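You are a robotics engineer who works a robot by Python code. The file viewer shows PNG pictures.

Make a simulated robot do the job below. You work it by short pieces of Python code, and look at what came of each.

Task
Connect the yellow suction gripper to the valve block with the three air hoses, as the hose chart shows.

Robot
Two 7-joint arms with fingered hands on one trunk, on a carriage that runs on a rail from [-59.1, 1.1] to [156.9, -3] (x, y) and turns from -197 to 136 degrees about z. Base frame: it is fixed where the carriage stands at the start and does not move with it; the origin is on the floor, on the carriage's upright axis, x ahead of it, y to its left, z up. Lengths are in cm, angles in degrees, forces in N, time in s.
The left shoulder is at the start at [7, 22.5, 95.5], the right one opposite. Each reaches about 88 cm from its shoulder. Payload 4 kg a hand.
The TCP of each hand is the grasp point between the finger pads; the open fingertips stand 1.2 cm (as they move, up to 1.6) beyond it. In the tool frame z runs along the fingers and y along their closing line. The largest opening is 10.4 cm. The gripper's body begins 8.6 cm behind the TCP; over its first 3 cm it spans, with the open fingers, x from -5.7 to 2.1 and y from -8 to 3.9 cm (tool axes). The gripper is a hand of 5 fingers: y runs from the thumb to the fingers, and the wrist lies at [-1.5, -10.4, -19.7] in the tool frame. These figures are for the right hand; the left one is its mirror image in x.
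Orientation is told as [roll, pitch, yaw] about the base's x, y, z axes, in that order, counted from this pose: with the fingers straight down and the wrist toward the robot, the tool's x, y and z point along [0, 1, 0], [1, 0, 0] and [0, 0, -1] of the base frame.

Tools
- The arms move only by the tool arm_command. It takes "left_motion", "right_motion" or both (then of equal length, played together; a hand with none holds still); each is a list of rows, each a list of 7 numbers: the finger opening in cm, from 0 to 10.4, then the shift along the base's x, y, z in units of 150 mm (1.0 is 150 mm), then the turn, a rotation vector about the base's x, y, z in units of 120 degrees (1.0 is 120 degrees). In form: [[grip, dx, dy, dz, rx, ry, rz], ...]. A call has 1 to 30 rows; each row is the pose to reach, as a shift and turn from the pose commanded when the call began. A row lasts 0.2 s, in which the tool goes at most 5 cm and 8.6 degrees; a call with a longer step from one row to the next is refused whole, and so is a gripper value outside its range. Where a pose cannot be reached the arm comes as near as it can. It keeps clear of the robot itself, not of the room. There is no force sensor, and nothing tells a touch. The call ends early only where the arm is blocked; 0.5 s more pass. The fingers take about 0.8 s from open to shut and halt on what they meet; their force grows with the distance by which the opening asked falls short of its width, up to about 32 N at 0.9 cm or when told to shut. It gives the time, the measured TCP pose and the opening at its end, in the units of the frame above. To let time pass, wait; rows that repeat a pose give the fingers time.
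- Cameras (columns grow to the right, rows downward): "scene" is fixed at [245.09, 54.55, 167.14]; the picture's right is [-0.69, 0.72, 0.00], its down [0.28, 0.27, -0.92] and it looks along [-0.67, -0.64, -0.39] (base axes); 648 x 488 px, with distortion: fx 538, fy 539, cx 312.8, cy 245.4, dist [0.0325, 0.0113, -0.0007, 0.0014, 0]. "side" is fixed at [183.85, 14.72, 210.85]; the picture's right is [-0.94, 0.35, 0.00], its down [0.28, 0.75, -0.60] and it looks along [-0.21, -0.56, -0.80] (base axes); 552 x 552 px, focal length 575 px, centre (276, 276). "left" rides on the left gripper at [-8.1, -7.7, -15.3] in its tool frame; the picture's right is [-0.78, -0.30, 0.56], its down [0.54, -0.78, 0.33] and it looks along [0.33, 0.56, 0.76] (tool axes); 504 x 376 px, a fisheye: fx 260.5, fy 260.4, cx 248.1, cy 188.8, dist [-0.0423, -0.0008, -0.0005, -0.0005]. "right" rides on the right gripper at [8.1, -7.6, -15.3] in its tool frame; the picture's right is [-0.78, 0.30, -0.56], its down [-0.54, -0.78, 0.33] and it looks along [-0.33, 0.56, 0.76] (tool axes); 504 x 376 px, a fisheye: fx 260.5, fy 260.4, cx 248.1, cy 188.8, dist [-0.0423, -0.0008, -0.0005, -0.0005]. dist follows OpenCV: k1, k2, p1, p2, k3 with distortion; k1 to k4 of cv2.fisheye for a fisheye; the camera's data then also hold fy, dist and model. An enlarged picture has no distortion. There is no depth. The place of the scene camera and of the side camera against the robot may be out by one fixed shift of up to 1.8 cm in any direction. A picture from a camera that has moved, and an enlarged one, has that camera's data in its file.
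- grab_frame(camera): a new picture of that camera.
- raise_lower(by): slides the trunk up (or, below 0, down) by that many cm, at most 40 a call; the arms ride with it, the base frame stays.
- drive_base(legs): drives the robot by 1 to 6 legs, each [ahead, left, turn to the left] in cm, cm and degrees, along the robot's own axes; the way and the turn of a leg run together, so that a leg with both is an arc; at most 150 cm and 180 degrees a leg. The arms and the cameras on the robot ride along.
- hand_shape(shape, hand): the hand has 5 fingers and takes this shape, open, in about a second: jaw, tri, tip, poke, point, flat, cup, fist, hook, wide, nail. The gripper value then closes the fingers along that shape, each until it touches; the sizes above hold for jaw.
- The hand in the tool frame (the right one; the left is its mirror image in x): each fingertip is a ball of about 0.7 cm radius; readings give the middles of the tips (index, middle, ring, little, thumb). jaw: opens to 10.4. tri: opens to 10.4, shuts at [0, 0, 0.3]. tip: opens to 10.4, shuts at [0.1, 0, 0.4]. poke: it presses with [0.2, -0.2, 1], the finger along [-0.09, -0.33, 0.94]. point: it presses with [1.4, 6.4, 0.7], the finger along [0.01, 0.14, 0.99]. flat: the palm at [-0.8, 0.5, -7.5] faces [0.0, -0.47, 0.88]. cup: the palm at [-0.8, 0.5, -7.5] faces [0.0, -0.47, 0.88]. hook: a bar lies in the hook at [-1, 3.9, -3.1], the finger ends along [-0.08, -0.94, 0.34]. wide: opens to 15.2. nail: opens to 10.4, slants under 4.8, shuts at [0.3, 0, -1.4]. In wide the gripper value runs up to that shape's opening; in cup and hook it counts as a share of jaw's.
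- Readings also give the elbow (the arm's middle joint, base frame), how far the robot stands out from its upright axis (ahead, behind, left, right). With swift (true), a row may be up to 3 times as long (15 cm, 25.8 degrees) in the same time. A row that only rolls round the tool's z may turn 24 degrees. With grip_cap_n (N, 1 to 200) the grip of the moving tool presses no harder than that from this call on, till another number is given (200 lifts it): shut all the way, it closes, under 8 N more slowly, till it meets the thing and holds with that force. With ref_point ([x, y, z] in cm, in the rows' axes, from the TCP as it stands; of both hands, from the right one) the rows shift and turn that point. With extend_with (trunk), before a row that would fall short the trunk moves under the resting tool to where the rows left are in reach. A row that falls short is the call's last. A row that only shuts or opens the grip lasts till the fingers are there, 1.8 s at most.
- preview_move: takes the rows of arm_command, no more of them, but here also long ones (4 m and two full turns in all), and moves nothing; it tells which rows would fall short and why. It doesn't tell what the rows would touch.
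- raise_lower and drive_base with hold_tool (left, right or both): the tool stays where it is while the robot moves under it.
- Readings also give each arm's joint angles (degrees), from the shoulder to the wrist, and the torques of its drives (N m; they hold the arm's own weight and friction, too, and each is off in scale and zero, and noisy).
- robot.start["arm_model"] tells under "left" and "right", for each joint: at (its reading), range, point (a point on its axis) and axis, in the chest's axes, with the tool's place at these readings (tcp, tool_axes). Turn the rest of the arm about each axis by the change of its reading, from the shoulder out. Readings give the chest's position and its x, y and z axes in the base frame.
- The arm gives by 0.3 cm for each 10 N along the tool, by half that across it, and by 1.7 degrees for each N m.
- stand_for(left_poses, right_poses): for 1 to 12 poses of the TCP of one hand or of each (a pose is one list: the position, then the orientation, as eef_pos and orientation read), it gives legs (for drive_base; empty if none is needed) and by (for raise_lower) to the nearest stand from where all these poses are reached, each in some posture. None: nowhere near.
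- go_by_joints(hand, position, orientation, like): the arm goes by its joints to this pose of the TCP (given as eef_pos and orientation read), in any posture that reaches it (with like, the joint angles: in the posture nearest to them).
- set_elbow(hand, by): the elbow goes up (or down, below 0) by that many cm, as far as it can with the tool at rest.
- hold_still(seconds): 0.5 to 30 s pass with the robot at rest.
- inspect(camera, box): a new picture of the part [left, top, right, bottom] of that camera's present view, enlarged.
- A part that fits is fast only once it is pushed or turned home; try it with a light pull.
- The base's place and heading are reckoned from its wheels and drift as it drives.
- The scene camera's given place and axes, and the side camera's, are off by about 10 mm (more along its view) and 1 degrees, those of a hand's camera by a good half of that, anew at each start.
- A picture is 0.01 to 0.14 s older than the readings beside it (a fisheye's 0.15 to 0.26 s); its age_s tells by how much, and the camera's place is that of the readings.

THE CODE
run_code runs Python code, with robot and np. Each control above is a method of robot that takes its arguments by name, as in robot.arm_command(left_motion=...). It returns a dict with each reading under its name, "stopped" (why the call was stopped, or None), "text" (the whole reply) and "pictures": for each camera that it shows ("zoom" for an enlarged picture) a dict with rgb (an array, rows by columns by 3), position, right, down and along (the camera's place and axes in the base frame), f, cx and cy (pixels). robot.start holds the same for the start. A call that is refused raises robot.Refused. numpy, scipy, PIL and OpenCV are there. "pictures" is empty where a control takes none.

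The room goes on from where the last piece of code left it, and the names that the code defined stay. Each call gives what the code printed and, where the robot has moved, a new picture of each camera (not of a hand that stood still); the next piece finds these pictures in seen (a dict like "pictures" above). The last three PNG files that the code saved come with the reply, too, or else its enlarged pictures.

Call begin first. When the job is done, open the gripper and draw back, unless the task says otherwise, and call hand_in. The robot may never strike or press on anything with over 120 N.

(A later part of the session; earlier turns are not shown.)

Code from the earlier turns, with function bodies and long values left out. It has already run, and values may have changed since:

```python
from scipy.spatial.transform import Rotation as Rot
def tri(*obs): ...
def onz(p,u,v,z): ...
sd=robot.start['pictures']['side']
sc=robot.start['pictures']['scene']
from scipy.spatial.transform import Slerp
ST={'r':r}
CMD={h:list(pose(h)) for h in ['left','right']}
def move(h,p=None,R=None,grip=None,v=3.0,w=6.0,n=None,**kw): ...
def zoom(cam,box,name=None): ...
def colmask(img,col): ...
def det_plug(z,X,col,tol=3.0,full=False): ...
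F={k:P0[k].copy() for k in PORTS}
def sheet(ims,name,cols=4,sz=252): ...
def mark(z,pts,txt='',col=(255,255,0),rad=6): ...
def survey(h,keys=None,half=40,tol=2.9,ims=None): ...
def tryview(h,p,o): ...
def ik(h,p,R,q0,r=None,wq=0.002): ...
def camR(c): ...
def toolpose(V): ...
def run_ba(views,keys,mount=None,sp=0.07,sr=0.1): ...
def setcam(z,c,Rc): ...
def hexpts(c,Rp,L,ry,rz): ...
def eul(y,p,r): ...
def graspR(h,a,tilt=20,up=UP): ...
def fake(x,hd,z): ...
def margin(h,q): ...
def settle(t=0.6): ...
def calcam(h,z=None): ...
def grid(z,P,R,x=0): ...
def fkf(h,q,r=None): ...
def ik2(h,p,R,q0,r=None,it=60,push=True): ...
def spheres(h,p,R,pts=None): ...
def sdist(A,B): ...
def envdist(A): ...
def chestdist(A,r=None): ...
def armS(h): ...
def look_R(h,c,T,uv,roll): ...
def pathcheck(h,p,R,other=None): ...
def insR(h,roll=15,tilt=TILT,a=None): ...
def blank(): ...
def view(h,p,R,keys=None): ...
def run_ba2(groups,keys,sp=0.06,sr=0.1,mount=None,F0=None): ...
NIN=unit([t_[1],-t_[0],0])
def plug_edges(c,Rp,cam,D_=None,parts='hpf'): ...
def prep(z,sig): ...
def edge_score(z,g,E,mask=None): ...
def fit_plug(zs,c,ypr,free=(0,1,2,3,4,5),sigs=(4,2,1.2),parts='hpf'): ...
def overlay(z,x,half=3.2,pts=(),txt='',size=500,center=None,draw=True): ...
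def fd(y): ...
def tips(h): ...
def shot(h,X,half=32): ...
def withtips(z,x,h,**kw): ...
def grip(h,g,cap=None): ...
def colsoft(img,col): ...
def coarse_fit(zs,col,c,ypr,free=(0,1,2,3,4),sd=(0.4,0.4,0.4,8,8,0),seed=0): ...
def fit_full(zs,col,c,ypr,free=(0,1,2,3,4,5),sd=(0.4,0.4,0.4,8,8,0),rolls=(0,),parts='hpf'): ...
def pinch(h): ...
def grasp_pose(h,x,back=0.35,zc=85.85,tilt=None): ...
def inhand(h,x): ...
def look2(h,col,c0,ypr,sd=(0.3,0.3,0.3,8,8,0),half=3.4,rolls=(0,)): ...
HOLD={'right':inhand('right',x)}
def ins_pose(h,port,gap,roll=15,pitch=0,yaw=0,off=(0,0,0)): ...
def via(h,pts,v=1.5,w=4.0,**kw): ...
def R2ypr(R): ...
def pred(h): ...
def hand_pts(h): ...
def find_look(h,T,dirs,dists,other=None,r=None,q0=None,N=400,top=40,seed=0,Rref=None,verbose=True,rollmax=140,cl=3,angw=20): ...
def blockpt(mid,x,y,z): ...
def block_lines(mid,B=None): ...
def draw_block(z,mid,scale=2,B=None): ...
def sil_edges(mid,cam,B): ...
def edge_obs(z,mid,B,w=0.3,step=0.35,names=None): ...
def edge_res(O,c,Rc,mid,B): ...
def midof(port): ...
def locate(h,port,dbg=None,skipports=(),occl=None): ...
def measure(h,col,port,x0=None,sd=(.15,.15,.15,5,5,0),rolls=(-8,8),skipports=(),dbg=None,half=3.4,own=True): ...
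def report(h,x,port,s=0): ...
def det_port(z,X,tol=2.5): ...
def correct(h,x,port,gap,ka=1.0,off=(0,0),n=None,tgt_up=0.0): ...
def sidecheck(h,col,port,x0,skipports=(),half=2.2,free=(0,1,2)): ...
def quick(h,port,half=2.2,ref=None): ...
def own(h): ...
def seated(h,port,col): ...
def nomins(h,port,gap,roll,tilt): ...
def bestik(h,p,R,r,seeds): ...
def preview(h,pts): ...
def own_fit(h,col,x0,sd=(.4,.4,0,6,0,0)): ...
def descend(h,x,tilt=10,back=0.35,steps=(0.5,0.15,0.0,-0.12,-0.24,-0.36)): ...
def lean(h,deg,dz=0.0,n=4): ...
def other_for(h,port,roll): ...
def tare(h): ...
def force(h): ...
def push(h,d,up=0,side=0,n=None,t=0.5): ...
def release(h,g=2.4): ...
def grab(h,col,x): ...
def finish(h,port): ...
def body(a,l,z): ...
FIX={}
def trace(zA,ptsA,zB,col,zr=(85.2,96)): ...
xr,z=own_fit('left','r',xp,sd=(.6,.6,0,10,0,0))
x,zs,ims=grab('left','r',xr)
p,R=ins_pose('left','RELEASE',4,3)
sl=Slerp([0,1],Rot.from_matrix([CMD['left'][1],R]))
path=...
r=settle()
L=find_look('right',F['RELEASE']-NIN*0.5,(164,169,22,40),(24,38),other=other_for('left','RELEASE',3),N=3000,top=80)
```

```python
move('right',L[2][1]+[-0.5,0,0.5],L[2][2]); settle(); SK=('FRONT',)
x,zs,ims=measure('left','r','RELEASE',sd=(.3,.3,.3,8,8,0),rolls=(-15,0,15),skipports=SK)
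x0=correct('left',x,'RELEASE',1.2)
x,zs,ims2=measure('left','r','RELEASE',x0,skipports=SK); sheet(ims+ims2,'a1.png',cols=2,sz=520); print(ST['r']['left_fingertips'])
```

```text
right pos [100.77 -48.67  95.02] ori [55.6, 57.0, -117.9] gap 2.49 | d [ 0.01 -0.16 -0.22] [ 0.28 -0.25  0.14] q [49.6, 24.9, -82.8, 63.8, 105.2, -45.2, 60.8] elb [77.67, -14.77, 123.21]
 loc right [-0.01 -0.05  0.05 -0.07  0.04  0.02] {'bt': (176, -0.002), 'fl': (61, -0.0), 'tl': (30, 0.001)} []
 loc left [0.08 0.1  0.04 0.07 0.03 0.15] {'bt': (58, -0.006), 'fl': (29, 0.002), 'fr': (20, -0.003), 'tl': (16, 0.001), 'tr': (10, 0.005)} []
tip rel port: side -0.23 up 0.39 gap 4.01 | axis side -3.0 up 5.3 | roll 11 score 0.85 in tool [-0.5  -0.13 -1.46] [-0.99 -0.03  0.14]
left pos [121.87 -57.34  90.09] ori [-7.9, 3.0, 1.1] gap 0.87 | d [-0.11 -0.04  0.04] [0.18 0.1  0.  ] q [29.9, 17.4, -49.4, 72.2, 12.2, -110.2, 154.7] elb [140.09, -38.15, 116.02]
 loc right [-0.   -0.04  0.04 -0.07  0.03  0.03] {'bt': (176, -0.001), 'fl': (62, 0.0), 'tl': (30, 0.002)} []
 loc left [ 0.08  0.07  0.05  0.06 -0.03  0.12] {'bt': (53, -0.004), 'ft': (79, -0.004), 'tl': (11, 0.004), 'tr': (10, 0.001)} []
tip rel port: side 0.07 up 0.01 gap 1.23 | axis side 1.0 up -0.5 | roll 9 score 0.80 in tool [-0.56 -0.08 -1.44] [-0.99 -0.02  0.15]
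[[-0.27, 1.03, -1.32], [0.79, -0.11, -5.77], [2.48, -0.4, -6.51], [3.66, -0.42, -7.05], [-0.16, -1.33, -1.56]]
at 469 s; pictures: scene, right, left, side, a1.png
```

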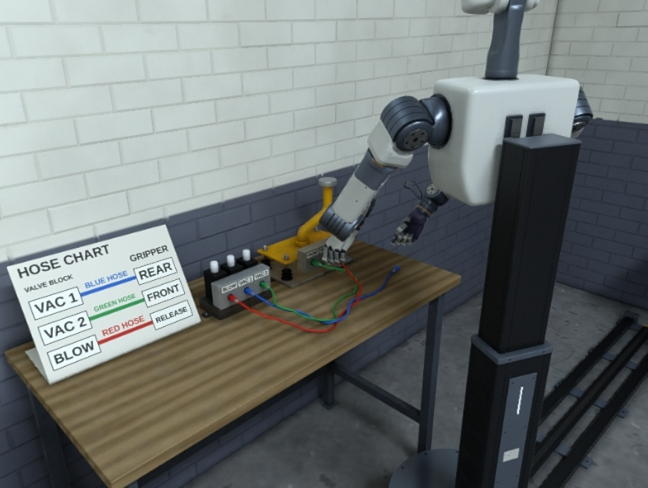

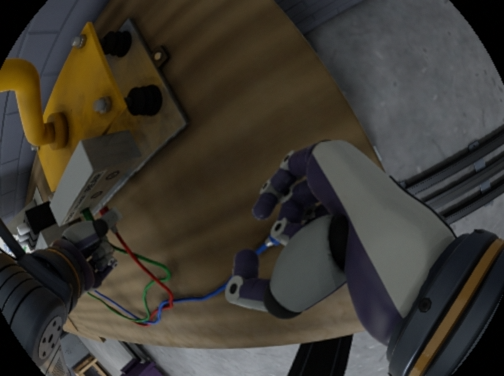

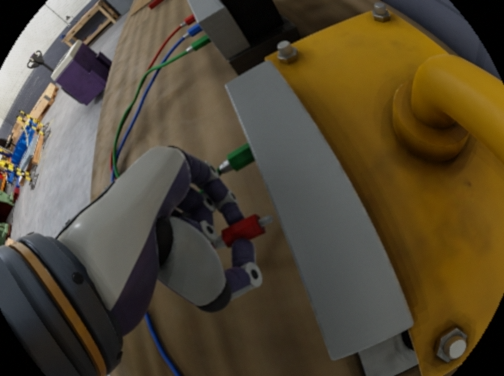

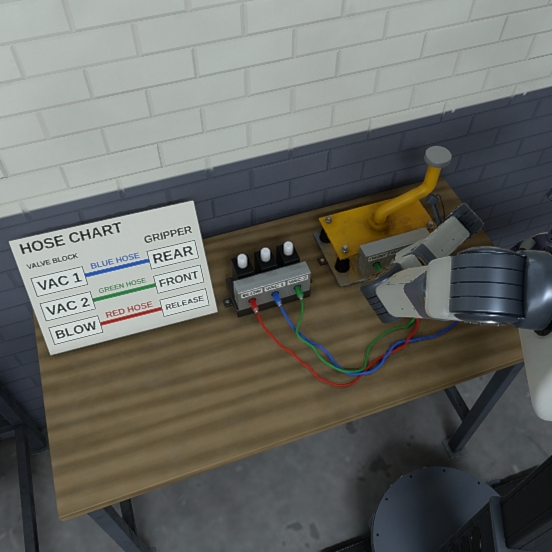

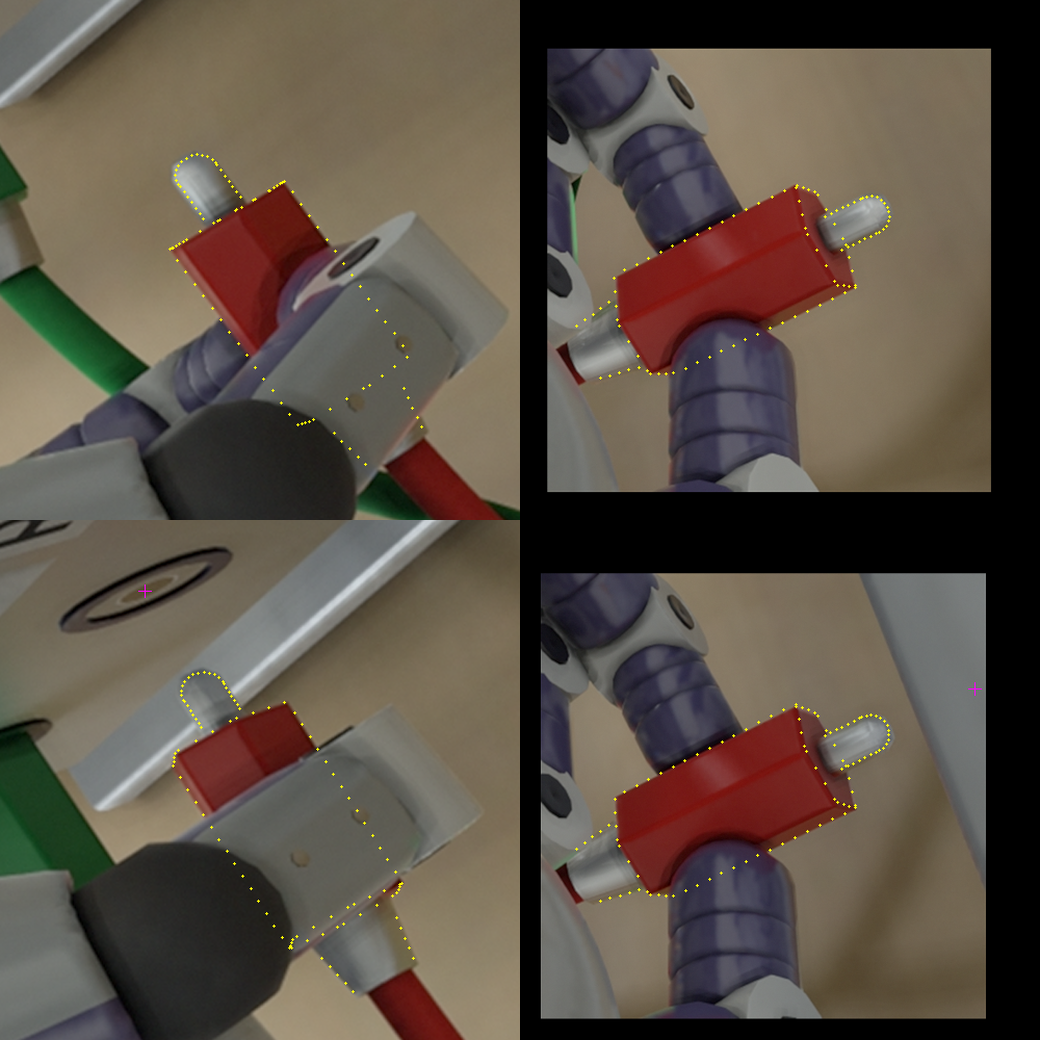

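```python
cl=calcam('left'); cr=calcam('right')
print('pipe base',tri((cl,432,108),(cr,50,131)))
sdf=setcam(sd,*FIX['side']); scf=setcam(sc,*FIX['scene'])
print('flange',tri((sdf,438,155),(scf,328,181)),'elbow',tri((sdf,431,186),(scf,327,212)),'low elbow',tri((sdf,381,210),(scf,302,231)))
print('cam',cl['position'])
x0=correct('left',x,'RELEASE',0.2,ka=0.5)
x,zs,ims=sidecheck('left','r','RELEASE',x0,skipports=SK); sheet(ims,'a1.png',cols=3,sz=480); ZH=zs[0]; tare('left')
zoom('side',[390,160,490,260],'a2.png')
```

```text
pipe base (array([121.42, -72.76,  94.91]), array([0.16, 0.16]))
flange (array([108.28, -72.55, 113.18]), array([0.12, 0.12])) elbow (array([106.69, -74.22, 100.77]), array([0.22, 0.22])) low elbow (array([121.37, -73.03,  97.88]), array([0.16, 0.16]))
cam [114.88 -63.71 107.63]
left pos [121.78 -58.33  90.13] ori [-8.0, 2.9, 0.5] gap 0.87 | d [-0.13  0.01  0.1 ] [ 0.34 -0.01 -0.09] q [31.1, 17.1, -49.4, 70.2, 12.1, -109.0, 153.4] elb [139.61, -38.42, 116.04]
 loc right [-0.02 -0.05  0.07 -0.03  0.03  0.07] {'bt': (165, -0.004), 'fl': (10, -0.021), 'tl': (30, 0.003)} []
 loc left [ 0.06  0.03  0.    0.05 -0.02  0.18] {'bt': (56, -0.004), 'ft': (81, -0.003), 'tl': (10, 0.003), 'tr': (10, 0.001)} []
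tip rel port: side -0.05 up 0.02 gap 0.21 | axis side -0.4 up -0.6 | roll 9 score 0.72 in tool [-0.6  -0.09 -1.42] [-0.99 -0.03  0.15]
at 471 s; pictures: scene, left, side, a1.png, a2.png
```

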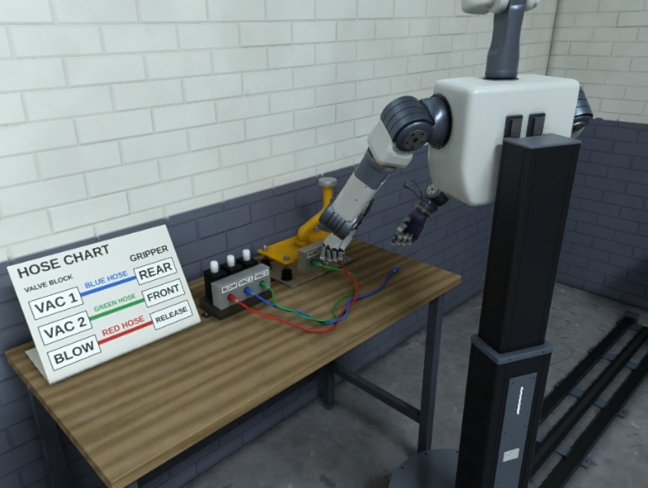

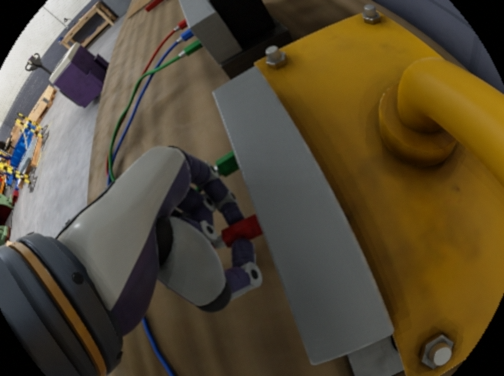

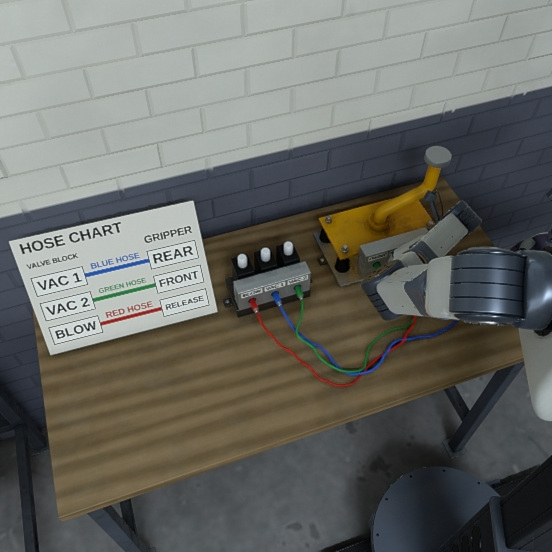

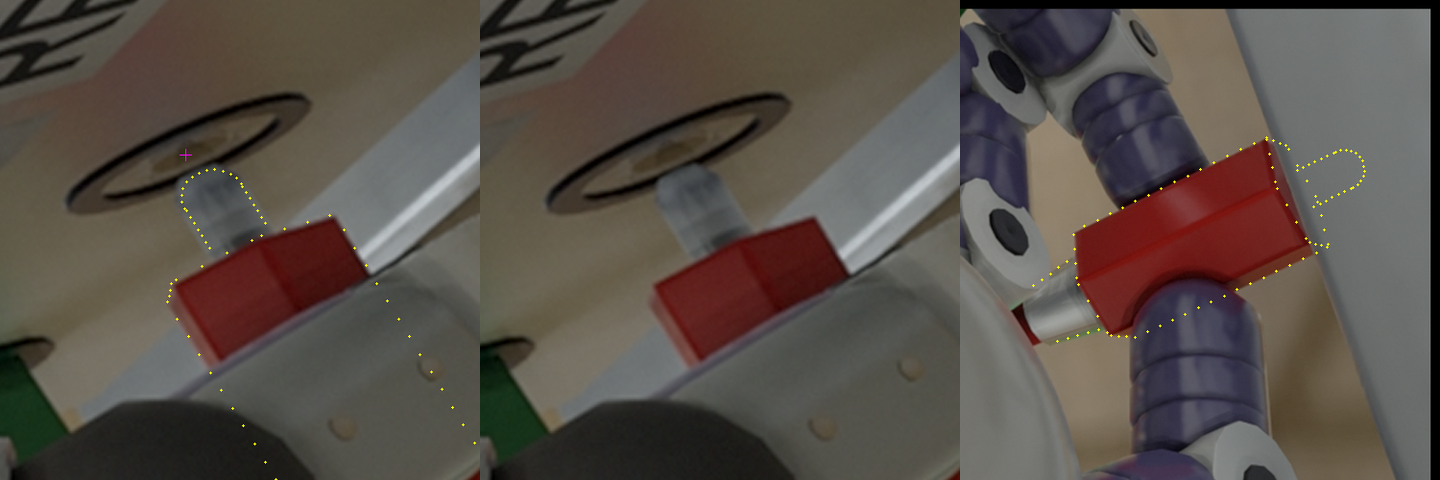

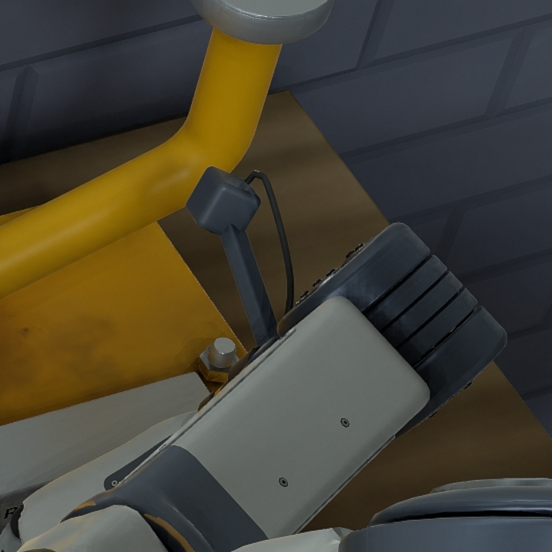

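```python
ims=[]
push('left',0.55,side=0.03); ims+=[quick('left','RELEASE',ref=ZH),own('left')]
grip('left',0,20)
push('left',0.4); ims+=[quick('left','RELEASE',ref=ZH),own('left')]
sheet(ims[0::2]+ims[1::2],'a1.png',cols=2,sz=480)
```

```text
push 0.55 d [0.02 0.14 0.04] F(in,side,up) [ 3.3 -0.3  0.6] [-0.3, 0.93, -1.41] [-0.27, -1.3, -1.47] 0.8
grip 0.77 [-0.35, 1.01, -1.39] [-0.31, -1.23, -1.53] None
push 0.4 d [0.09 0.33 0.04] F(in,side,up) [ 6.9 -1.9  1.5] [-0.35, 1.01, -1.39] [-0.17, -1.27, -1.6] 0.71
at 474 s; pictures: scene, left, side, a1.png
```

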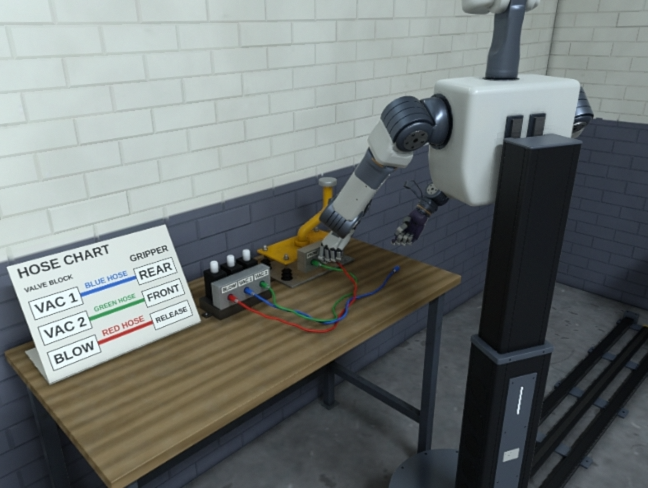

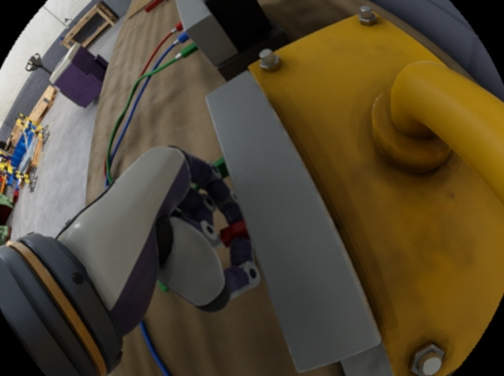

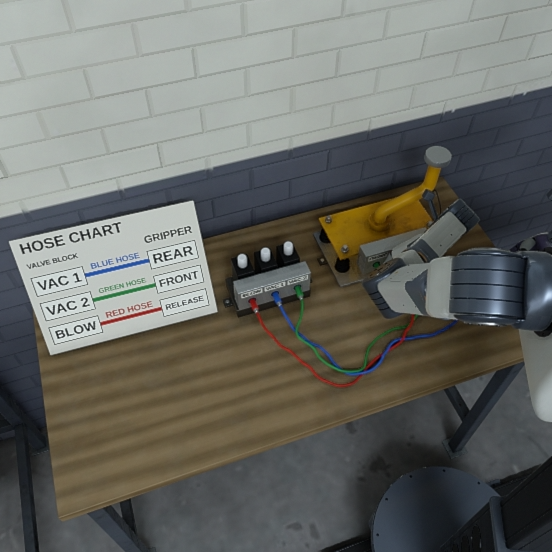

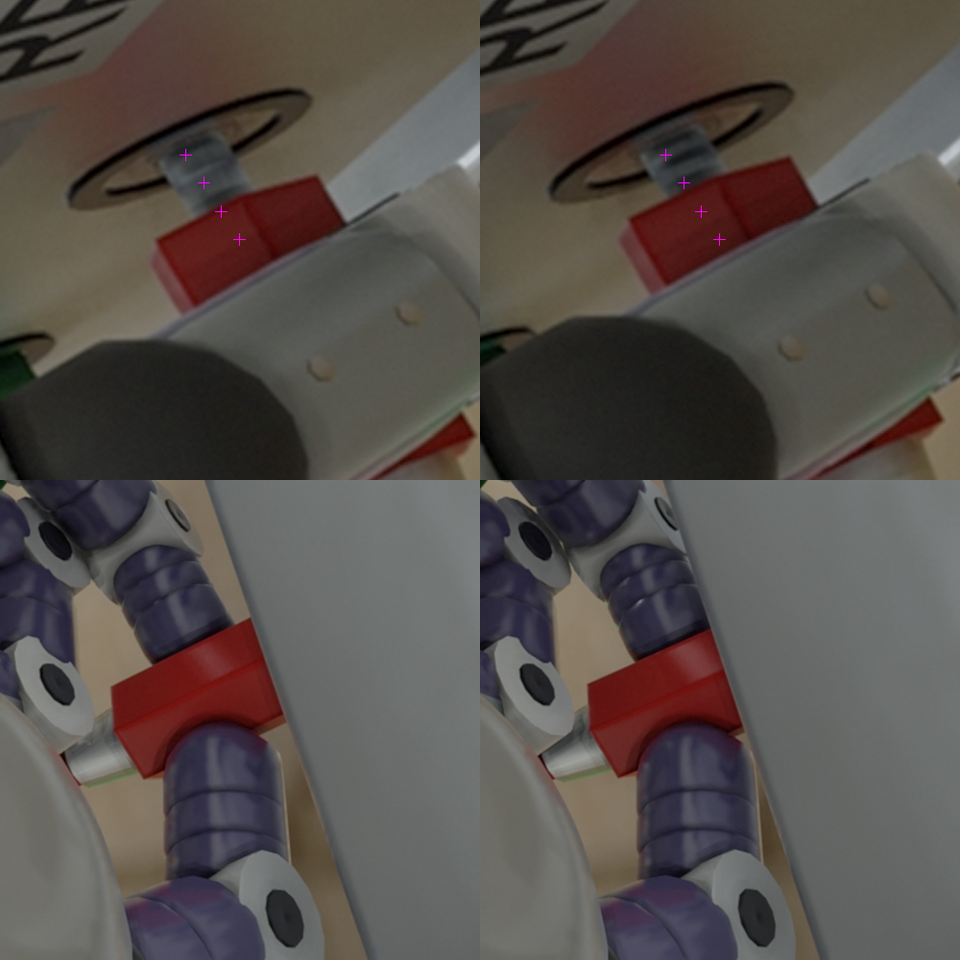

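```python
ims=[]
for i in range(3):
    f=push('left',0.31); ims+=[quick('left','RELEASE',ref=ZH)]
    if f[0]>22: break
sheet(ims,'a1.png',cols=3,sz=480)
```

```text
push 0.31 d [-0.02  0.53  0.05] F(in,side,up) [11.2 -1.3  2.5] [-0.35, 1.01, -1.39] [-0.17, -1.27, -1.6] 0.71
push 0.31 d [0.07 0.69 0.01] F(in,side,up) [14.9 -0.4  2.7] [-0.35, 1.01, -1.39] [-0.19, -1.23, -1.64] 0.71
push 0.31 d [-0.05  0.75 -0.01] F(in,side,up) [14.3  0.7  2.7] [-0.35, 1.01, -1.39] [-0.24, -1.34, -1.59] 0.71
at 478 s; pictures: scene, left, side, a1.png
```

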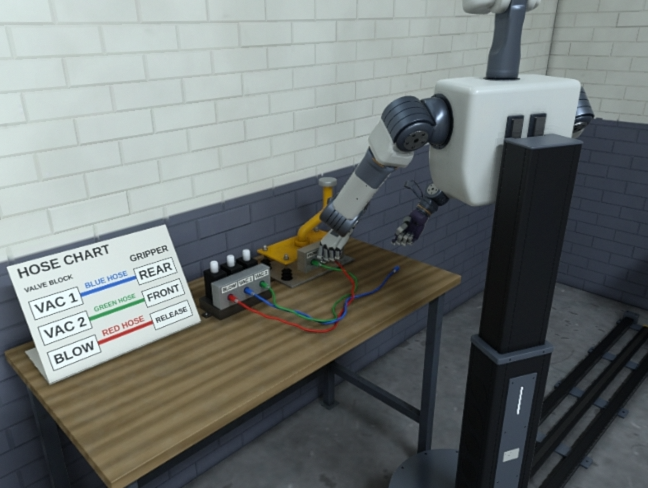

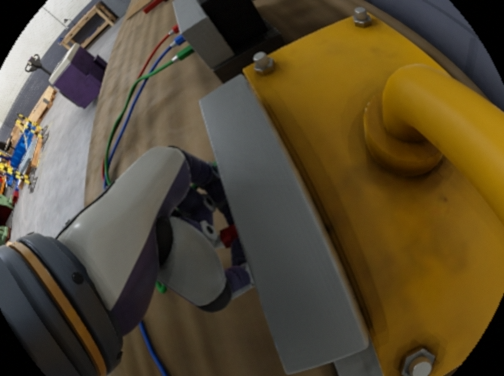

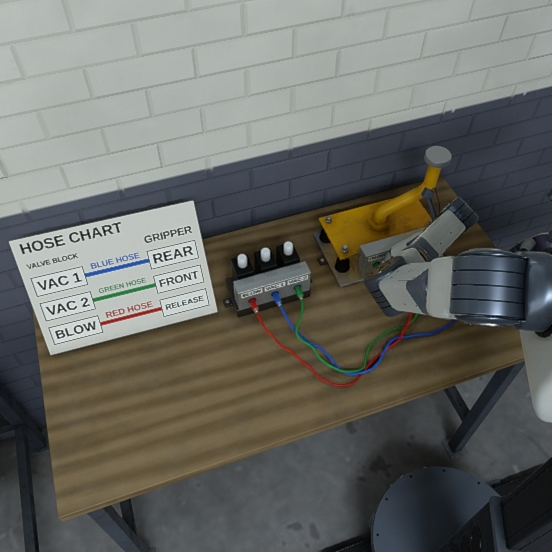

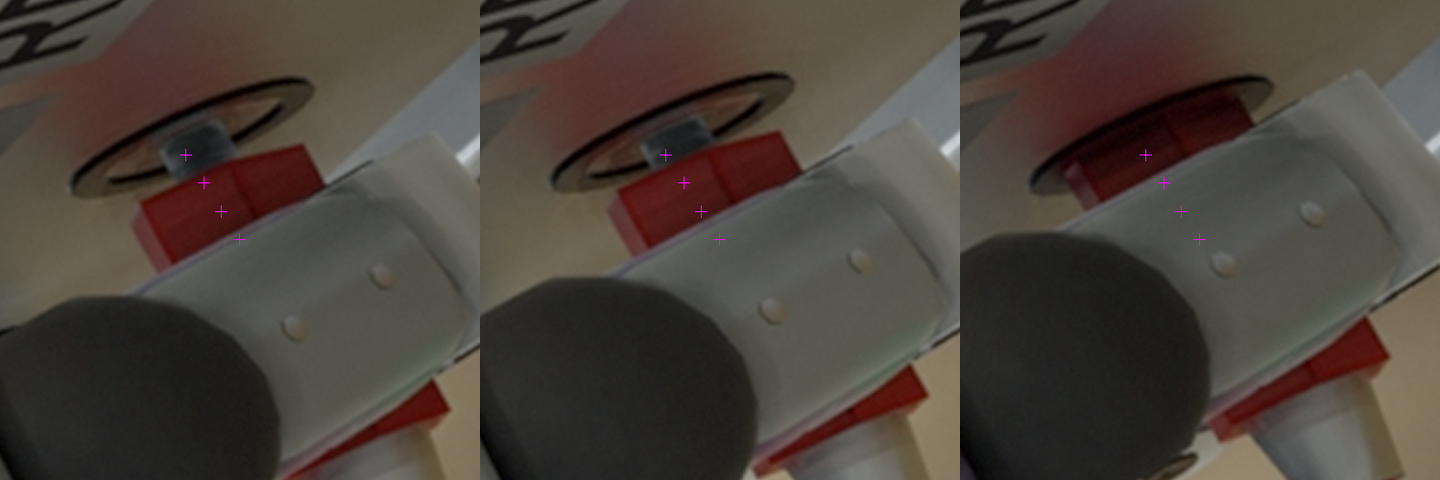

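```python
ims,held=finish('left','RELEASE'); print(held)
if held: release('left'); ims.append(quick('left','RELEASE',half=5))
sheet(ims,'a1.png',cols=3,sz=480)
zs_=setcam(zoom('scene',[270,230,430,350],'a2.png'),*FIX['scene'])
```

```text
push 0.2 d [0.04 0.91 0.02] F(in,side,up) [18.4  1.   4.2] [-0.35, 1.01, -1.39] [-0.24, -1.34, -1.59] 0.71
push -1.2250616421037432 d [-0.1  -0.07  0.11] F(in,side,up) [-2.8 -0.9  2.3] [-0.36, 0.89, -1.42] [-0.42, -1.25, -1.4] 0.72
push -0.14343984126549789 d [-0.13 -0.17  0.09] F(in,side,up) [-4.7 -0.3  0.7] [-0.36, 0.89, -1.42] [-0.42, -1.25, -1.4] 0.72
push 0.3161669433045933 d [-0.17 -0.04  0.01] F(in,side,up) [-0.1 -0.6  0. ] [-0.29, 1.01, -1.22] [-0.36, -1.3, -1.46] 0.74
True
grip 2.44 [-0.3, 2.0, -1.29] [-0.18, -1.99, -1.4] None
F after opening [-0.1  0.2 -0.4]
left pos [122.16 -55.39  96.04] ori [-8.3, 2.9, 0.4] gap 2.4 | d [-0.11 -0.02  0.02] [ 0.04 -0.01 -0.17] q [41.8, 28.0, -68.9, 86.8, 35.4, -115.3, 170.7] elb [143.57, -43.51, 121.18]
at 488 s; pictures: scene, left, side, a1.png, a2.png
```

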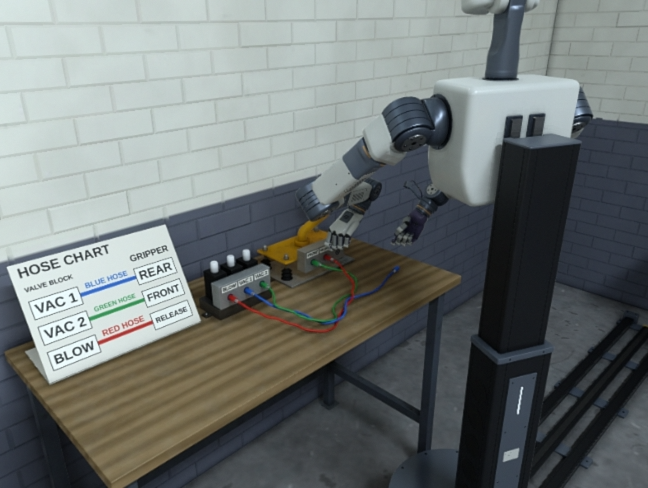

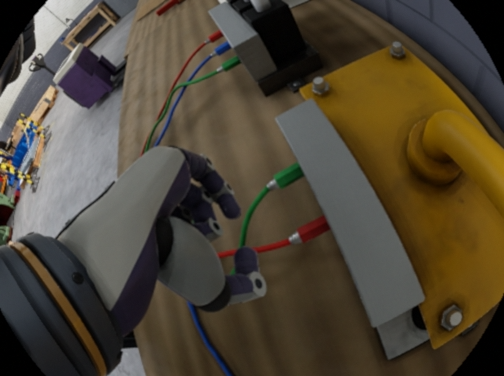

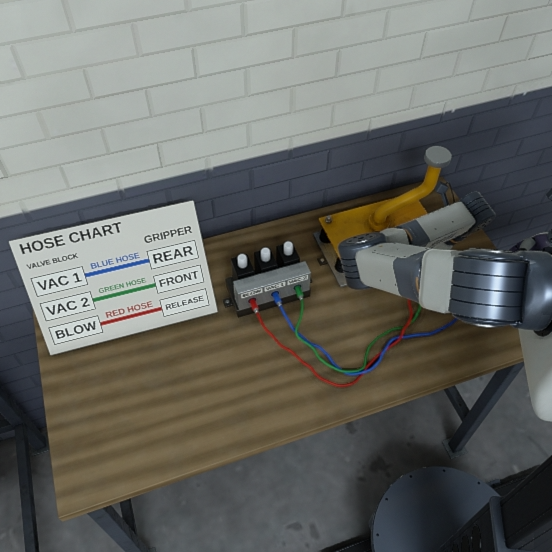

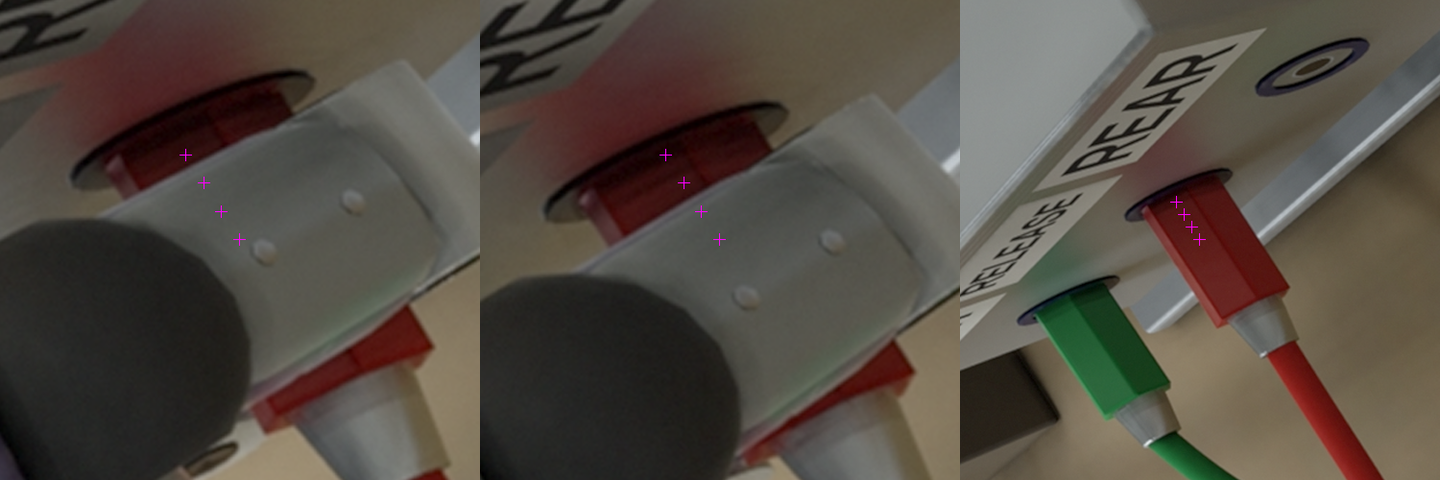

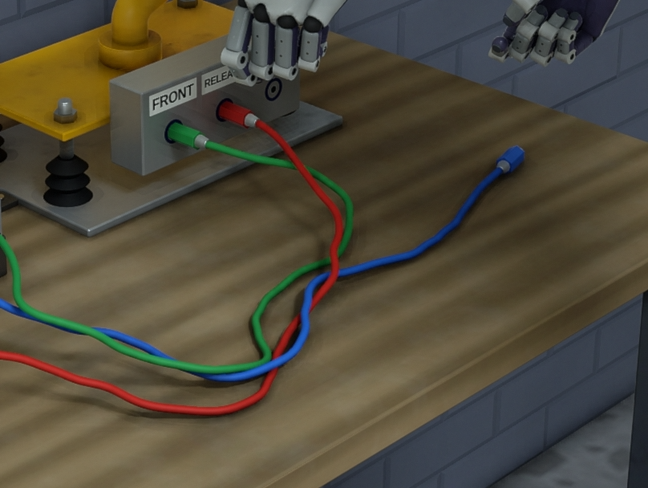

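```python
c=onz(zs_,512,159,85.71); hb=onz(zs_,499,171,85.71); yaw=np.degrees(np.arctan2(*(c-hb)[1::-1])); print(c,yaw)
xb=np.r_[c,yaw,0,0]; pb,Rb=grasp_pose('left',xb)
q,e,pts=ik2('left',pb,Rb,np.array([35,20,-80,90,10,-70,120.]),push=False); print(q,e); So=np.vstack([spheres('left',pb,Rb,pts),spheres('left',pb+[0,0,9],Rb,pts+[0,0,4])])
L=find_look('right',xb[:3],(145,190,20,40),(24,36),other=So,N=1500); print(pathcheck('right',L[0][1],L[0][2]))
move('right',L[0][1]+[0,0,0.5],L[0][2]); settle()
z=shot('right',c,40); xx,s=fit_full([z],'b',c,[yaw,0,0],free=(0,1,3,5),sd=(.7,.7,0,14,0,0),rolls=(-20,0,20)); print(xx,s); overlay(z,xx).save('a1.png')
xb=xx; pb,Rb=grasp_pose('left',xb); print(pathcheck('left',pb+[0,0,11],Rb))
```

```text
[103.36 -44.96  85.71] -167.02864116263993
[ 32.79  10.75 -85.87  75.72  -2.7  -80.61 124.42] 3.06733680813608e-05
646 18
look [ 83.22 -31.91  87.82] [  48.02   49.29 -116.65] uv [ 78. 175.] cam [ 74.78 -35.8  104.12] q [ 37.  46. -76.  64. 114. -49.  24.] [ 6.16 15.12 15.85 43.54] turn 11.0
look [ 81.9  -36.55  84.8 ] [  47.78   42.75 -136.11] uv [ 79. 278.] cam [ 74.06 -36.15 101.84] q [ 33.  44. -74.  63. 112. -29.  36.] [ 7.02 15.77 15.27 43.23] turn 19.0
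look [ 92.79 -25.74  98.27] [  52.51   83.29 -122.82] uv [118.  80.] cam [ 78.94 -34.22 107.67] q [ 41.  56. -83.  89. 119. -59.  63.] [ 7.57  8.78 18.32 44.64] turn 27.0
[ 3.08 16.03 11.77]
right pos [ 83.03 -31.84  88.15] ori [48.4, 49.4, -116.4] gap 2.49 | d [-0.19  0.07 -0.17] [-0.02 -0.27 -0.04] q [36.7, 45.9, -75.0, 63.4, 113.9, -49.5, 24.4] elb [72.04, -2.11, 124.2]
[ 103.31  -45.02   85.71 -165.58    0.      0.21] 1.1603846532504616
[ 4.02 18.29  8.36]
at 491 s; pictures: scene, right, side, a1.png
```

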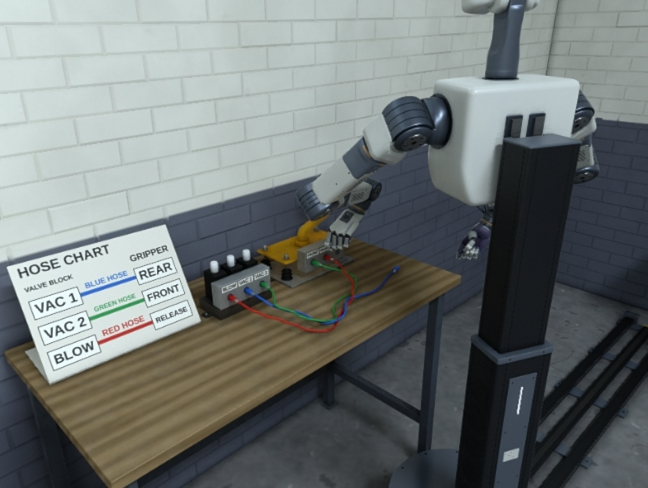

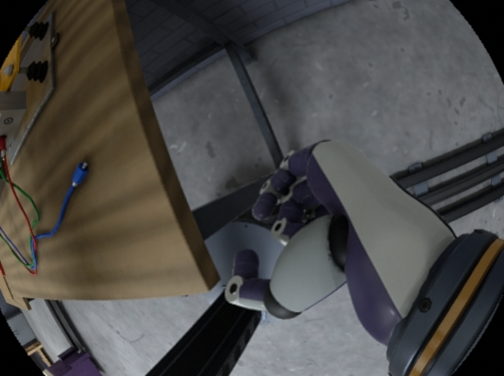

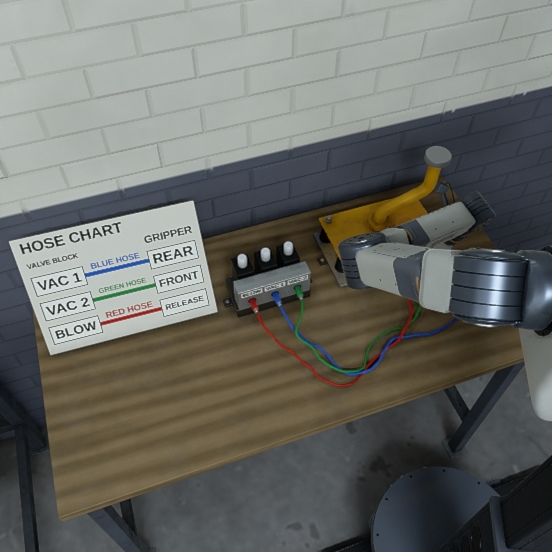

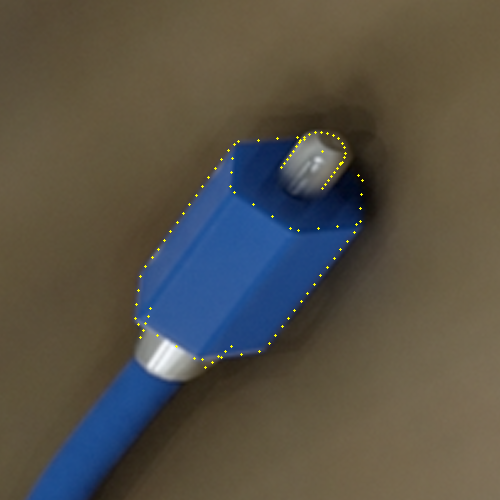

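```python
sl=Slerp([0,1],Rot.from_matrix([CMD['left'][1],Rb]))
via('left',[(CMD['left'][0]+[-2,4,0.5],sl(0.25).as_matrix()),(pb+[2,0,12],Rb),(pb+[0,0,3],Rb)],v=3,w=7,grip=2.6); settle()
xb,z=own_fit('left','b',xb)
descend('left',xb,steps=(0.5,0.15,0.0,-0.1,-0.2,-0.3))
def grab(h,col,x,ln=9):
    grip(h,0,5); settle(0.5)
    lean(h,ln,dz=0.2); settle(0.5)
    grip(h,0,14)
    move(h,CMD[h][0]+[0,0,1.8],None,n=3,check=False); r=settle(1); print(r[h+'_fingertips'],r[h+'_finger_gap'])
    ti,tt=tips(h); a=eul(x[3],0,0)[:,0]
    return look2(h,col,(ti+tt)/2+a*0.35+[0,0,-0.05],x[3:],rolls=(-10,10))
x,zs,ims=grab('left','b',xb,13); sheet(ims,'a1.png',cols=2,sz=600)
HOLD['left']=inhand('left',x)
```

```text
left pos [103.61 -44.85  87.58] ori [-9.9, 0.0, -75.7] gap 2.57 | d [-0.06  0.11  0.21] [ 0.02 -0.1  -0.12] q [46.1, 11.3, -101.8, 81.4, 11.8, -84.8, 136.3] elb [133.57, -42.51, 119.99]
own fit [ 103.27  -44.98   85.71 -166.86    0.     -4.33] 1.07
0.5 d [0.04 0.05 0.09] tips z [86.25 86.46] F [0. 0. 0.]
0.15 d [-0.   -0.04  0.02] tips z [85.83 86.04] F [0.14 0.41 0.78]
0.0 d [-0.03 -0.05  0.13] tips z [85.79 86.  ] F [-0.04  0.03 -0.03]
-0.1 d [-0.04  0.11 -0.01] tips z [85.63 85.76] F [0.06 0.03 0.22]
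-0.2 d [-0.05  0.12  0.06] tips z [85.63 85.73] F [-0.18 -0.34  2.88]
grip 1.36 [-0.38, 1.27, -1.24] [-0.23, -1.53, -1.47] None
grip 0.9 [-0.42, 1.07, -1.34] [-0.3, -1.39, -1.48] None
left pos [103.22 -45.09  86.32] ori [-22.7, -0.1, -76.7] gap 0.86 | d [-0.07 -0.11  0.12] [-0.03 -0.31  0.16] q [42.7, 15.4, -103.4, 83.4, -0.9, -76.3, 147.2] elb [136.5, -41.57, 118.81]
[[-0.4, 0.94, -1.28], [0.76, -0.33, -5.85], [2.64, -0.32, -6.47], [3.68, -0.53, -7.06], [-0.24, -1.39, -1.5]] 0.86
plug [ 103.28  -44.86   87.81 -170.75   -8.31   17.51] 0.91 in tool [-0.47 -0.25 -1.42] axis [-0.97 -0.07  0.25]
at 508 s; pictures: scene, left, side, a1.png
```

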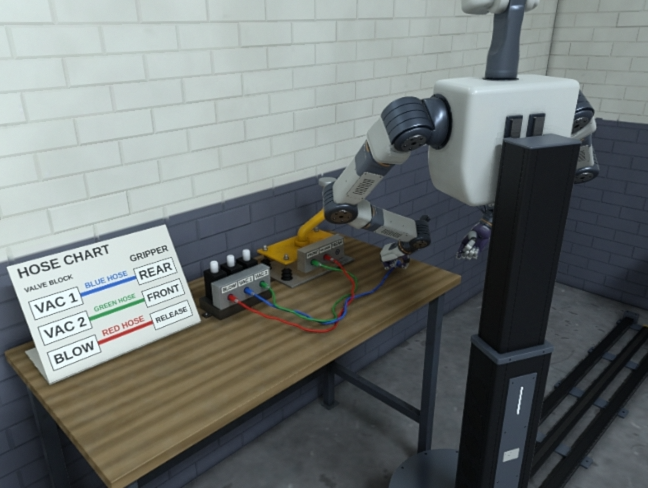

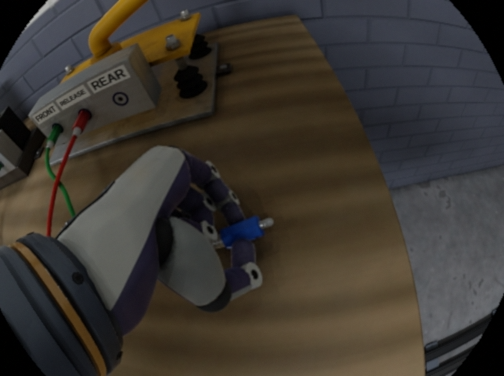

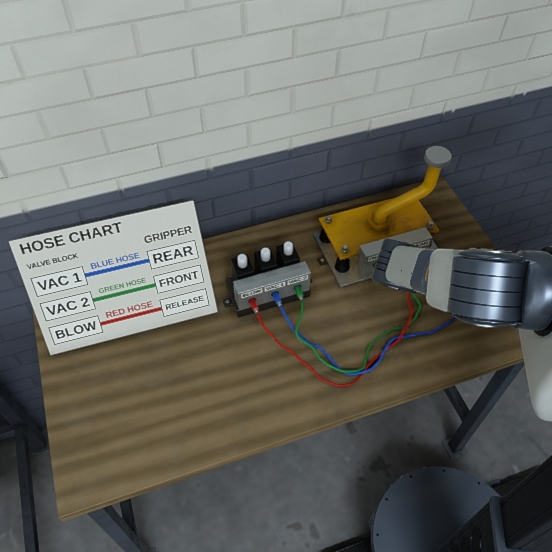

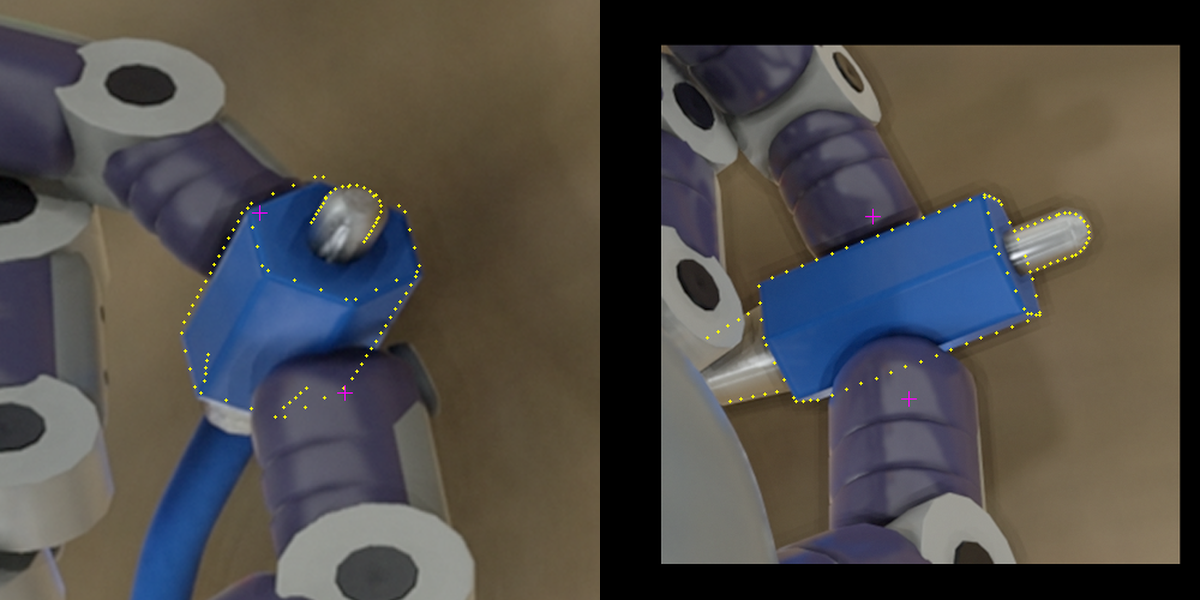

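```python
p,R=ins_pose('left','REAR',4,3); sl=Slerp([0,1],Rot.from_matrix([CMD['left'][1],R]))
path=[(CMD['left'][0]+[0.5,0,3],sl(0.1).as_matrix()),(np.array([109.,-49,91.]),sl(0.65).as_matrix()),(p+[-2.5,1.5,0.3],sl(0.97).as_matrix()),(p,R)]
print(preview('left',path+[ins_pose('left','REAR',-2.2,3)]))
via('left',path,check=False); r=settle(); print(r['left_fingertips'])
L=find_look('right',F['REAR']-NIN*0.5,(164,169,22,40),(24,38),other=other_for('left','REAR',3),N=3000,top=80)
for l in L[:3]: print(pathcheck('right',l[1],l[2]))
```

```text
every row is in reach
left pos [115.96 -54.73  89.99] ori [-14.2, 3.3, 2.9] gap 0.85 | d [-0.1  -0.03 -0.08] [-0.07  0.09 -0.06] q [37.5, 13.1, -66.3, 68.3, 21.6, -109.0, 172.8] elb [136.09, -39.87, 117.55]
[[-0.4, 0.94, -1.28], [0.76, -0.33, -5.85], [2.64, -0.32, -6.47], [3.68, -0.53, -7.06], [-0.24, -1.39, -1.5]]
855 66
look [ 93.37 -48.51  95.02] [  46.74   49.16 -113.93] uv [ 78. 175.] cam [ 85.43 -52.99 111.42] q [ 53.  26. -81.  56. 105. -54.  43.] [ 7.01  9.64 11.4  35.81] turn 4.0
look [ 95.07 -49.39  93.71] [  54.97   47.65 -113.31] uv [ 93. 193.] cam [ 85.54 -52.02 109.66] q [ 49.  25. -78.  56. 108. -47.  42.] [ 5.63  9.34 10.91 35.54] turn 5.0
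look [ 96.16 -53.37  94.08] [  46.44   36.99 -106.38] uv [ 93. 187.] cam [ 89.98 -55.42 111.67] q [ 53.  17. -79.  46. 103. -50.  29.] [ 6.81  7.72  9.15 25.98] turn 17.0
[ 4.96  9.64 11.4 ]
[ 3.93  9.34 10.92]
[4.12 8.42 9.15]
at 514 s; pictures: scene, left, side
```

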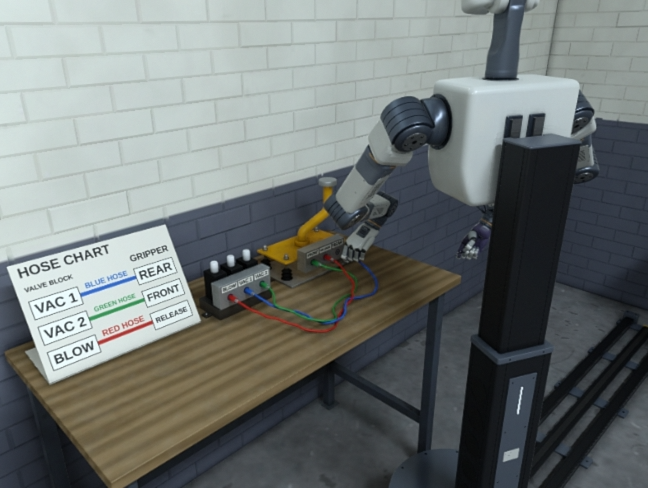

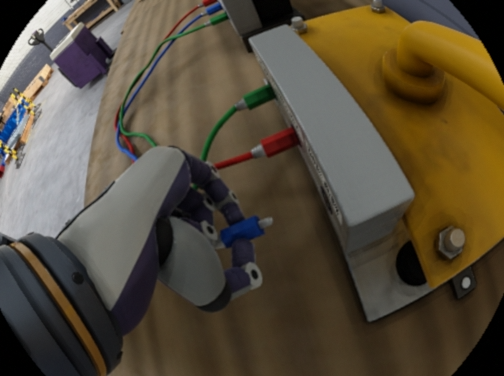

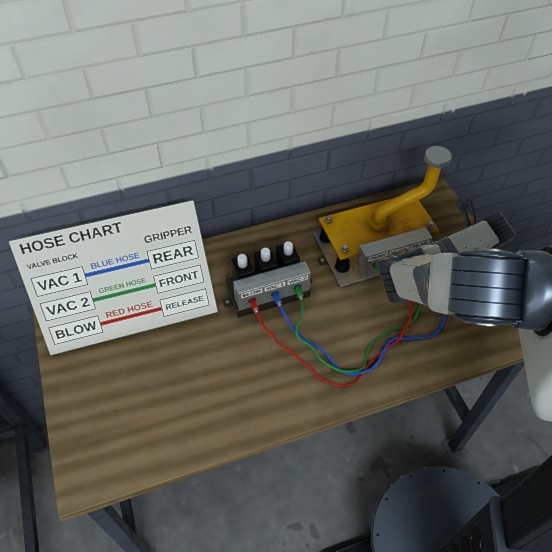

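```python
move('right',CMD['right'][0]+[0,-2,7],None); move('right',L[0][1],L[0][2]); settle(); SK=('FRONT','RELEASE')
x,zs,ims=measure('left','b','REAR',sd=(.3,.3,.3,8,8,0),rolls=(-15,0,15),skipports=SK)
x0=correct('left',x,'REAR',1.2)
x,zs,ims2=measure('left','b','REAR',x0,skipports=SK); sheet(ims+ims2,'a1.png',cols=2,sz=520); print(ST['r']['left_fingertips'],calcam('left')['position'])
```

```text
right pos [ 83.05 -33.85  95.28] ori [48.0, 49.5, -116.7] gap 2.49 | d [-0.17  0.06 -0.04] [ 0.19 -0.08 -0.04] q [43.5, 52.0, -77.0, 75.6, 110.8, -51.2, 35.7] elb [69.66, -1.63, 127.54]
right pos [ 93.03 -48.89  94.9 ] ori [46.7, 49.1, -114.1] gap 2.49 | d [-0.34 -0.38 -0.12] [-0.04  0.04 -0.15] q [52.6, 25.1, -79.5, 54.5, 104.4, -54.6, 42.5] elb [77.13, -15.54, 124.69]
 loc right [ 0.03  0.06 -0.01  0.01 -0.05  0.08] {'bt': (202, 0.002), 'fl': (71, 0.004), 'tl': (30, -0.0)} []
 loc left [0.03 0.06 0.03 0.03 0.01 0.21] {'bt': (77, -0.0), 'fl': (36, 0.001), 'tl': (19, -0.0)} []
tip rel port: side 0.13 up 0.20 gap 3.93 | axis side 2.0 up 5.3 | roll 20 score 0.75 in tool [-0.54 -0.12 -1.45] [-0.99 -0.04  0.16]
left pos [115.89 -57.18  89.95] ori [-8.9, 2.9, 1.5] gap 0.83 | d [-0.09  0.11 -0.16] [-0.02 -0.02  0.24] q [40.8, 12.0, -64.7, 61.3, 24.8, -106.8, 164.4] elb [134.44, -41.29, 118.82]
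 loc right [ 0.03  0.06 -0.   -0.02 -0.07  0.07] {'bt': (202, 0.002), 'fl': (76, 0.006), 'tl': (30, -0.001)} []
 loc left [ 0.03  0.06  0.11 -0.01 -0.05  0.18] {'bt': (71, -0.006), 'fr': (15, 0.002), 'ft': (95, -0.01), 'tl': (16, 0.003)} []
tip rel port: side 0.01 up 0.02 gap 1.30 | axis side 0.0 up 0.5 | roll 21 score 0.72 in tool [-0.59 -0.13 -1.53] [-0.99 -0.04  0.15]
[[-0.4, 0.94, -1.28], [0.82, -0.31, -5.89], [2.49, -0.37, -6.6], [3.73, -0.48, -7.09], [-0.27, -1.4, -1.47]] [108.93 -63.32 107.63]
at 519 s; pictures: scene, right, left, side, a1.png
```

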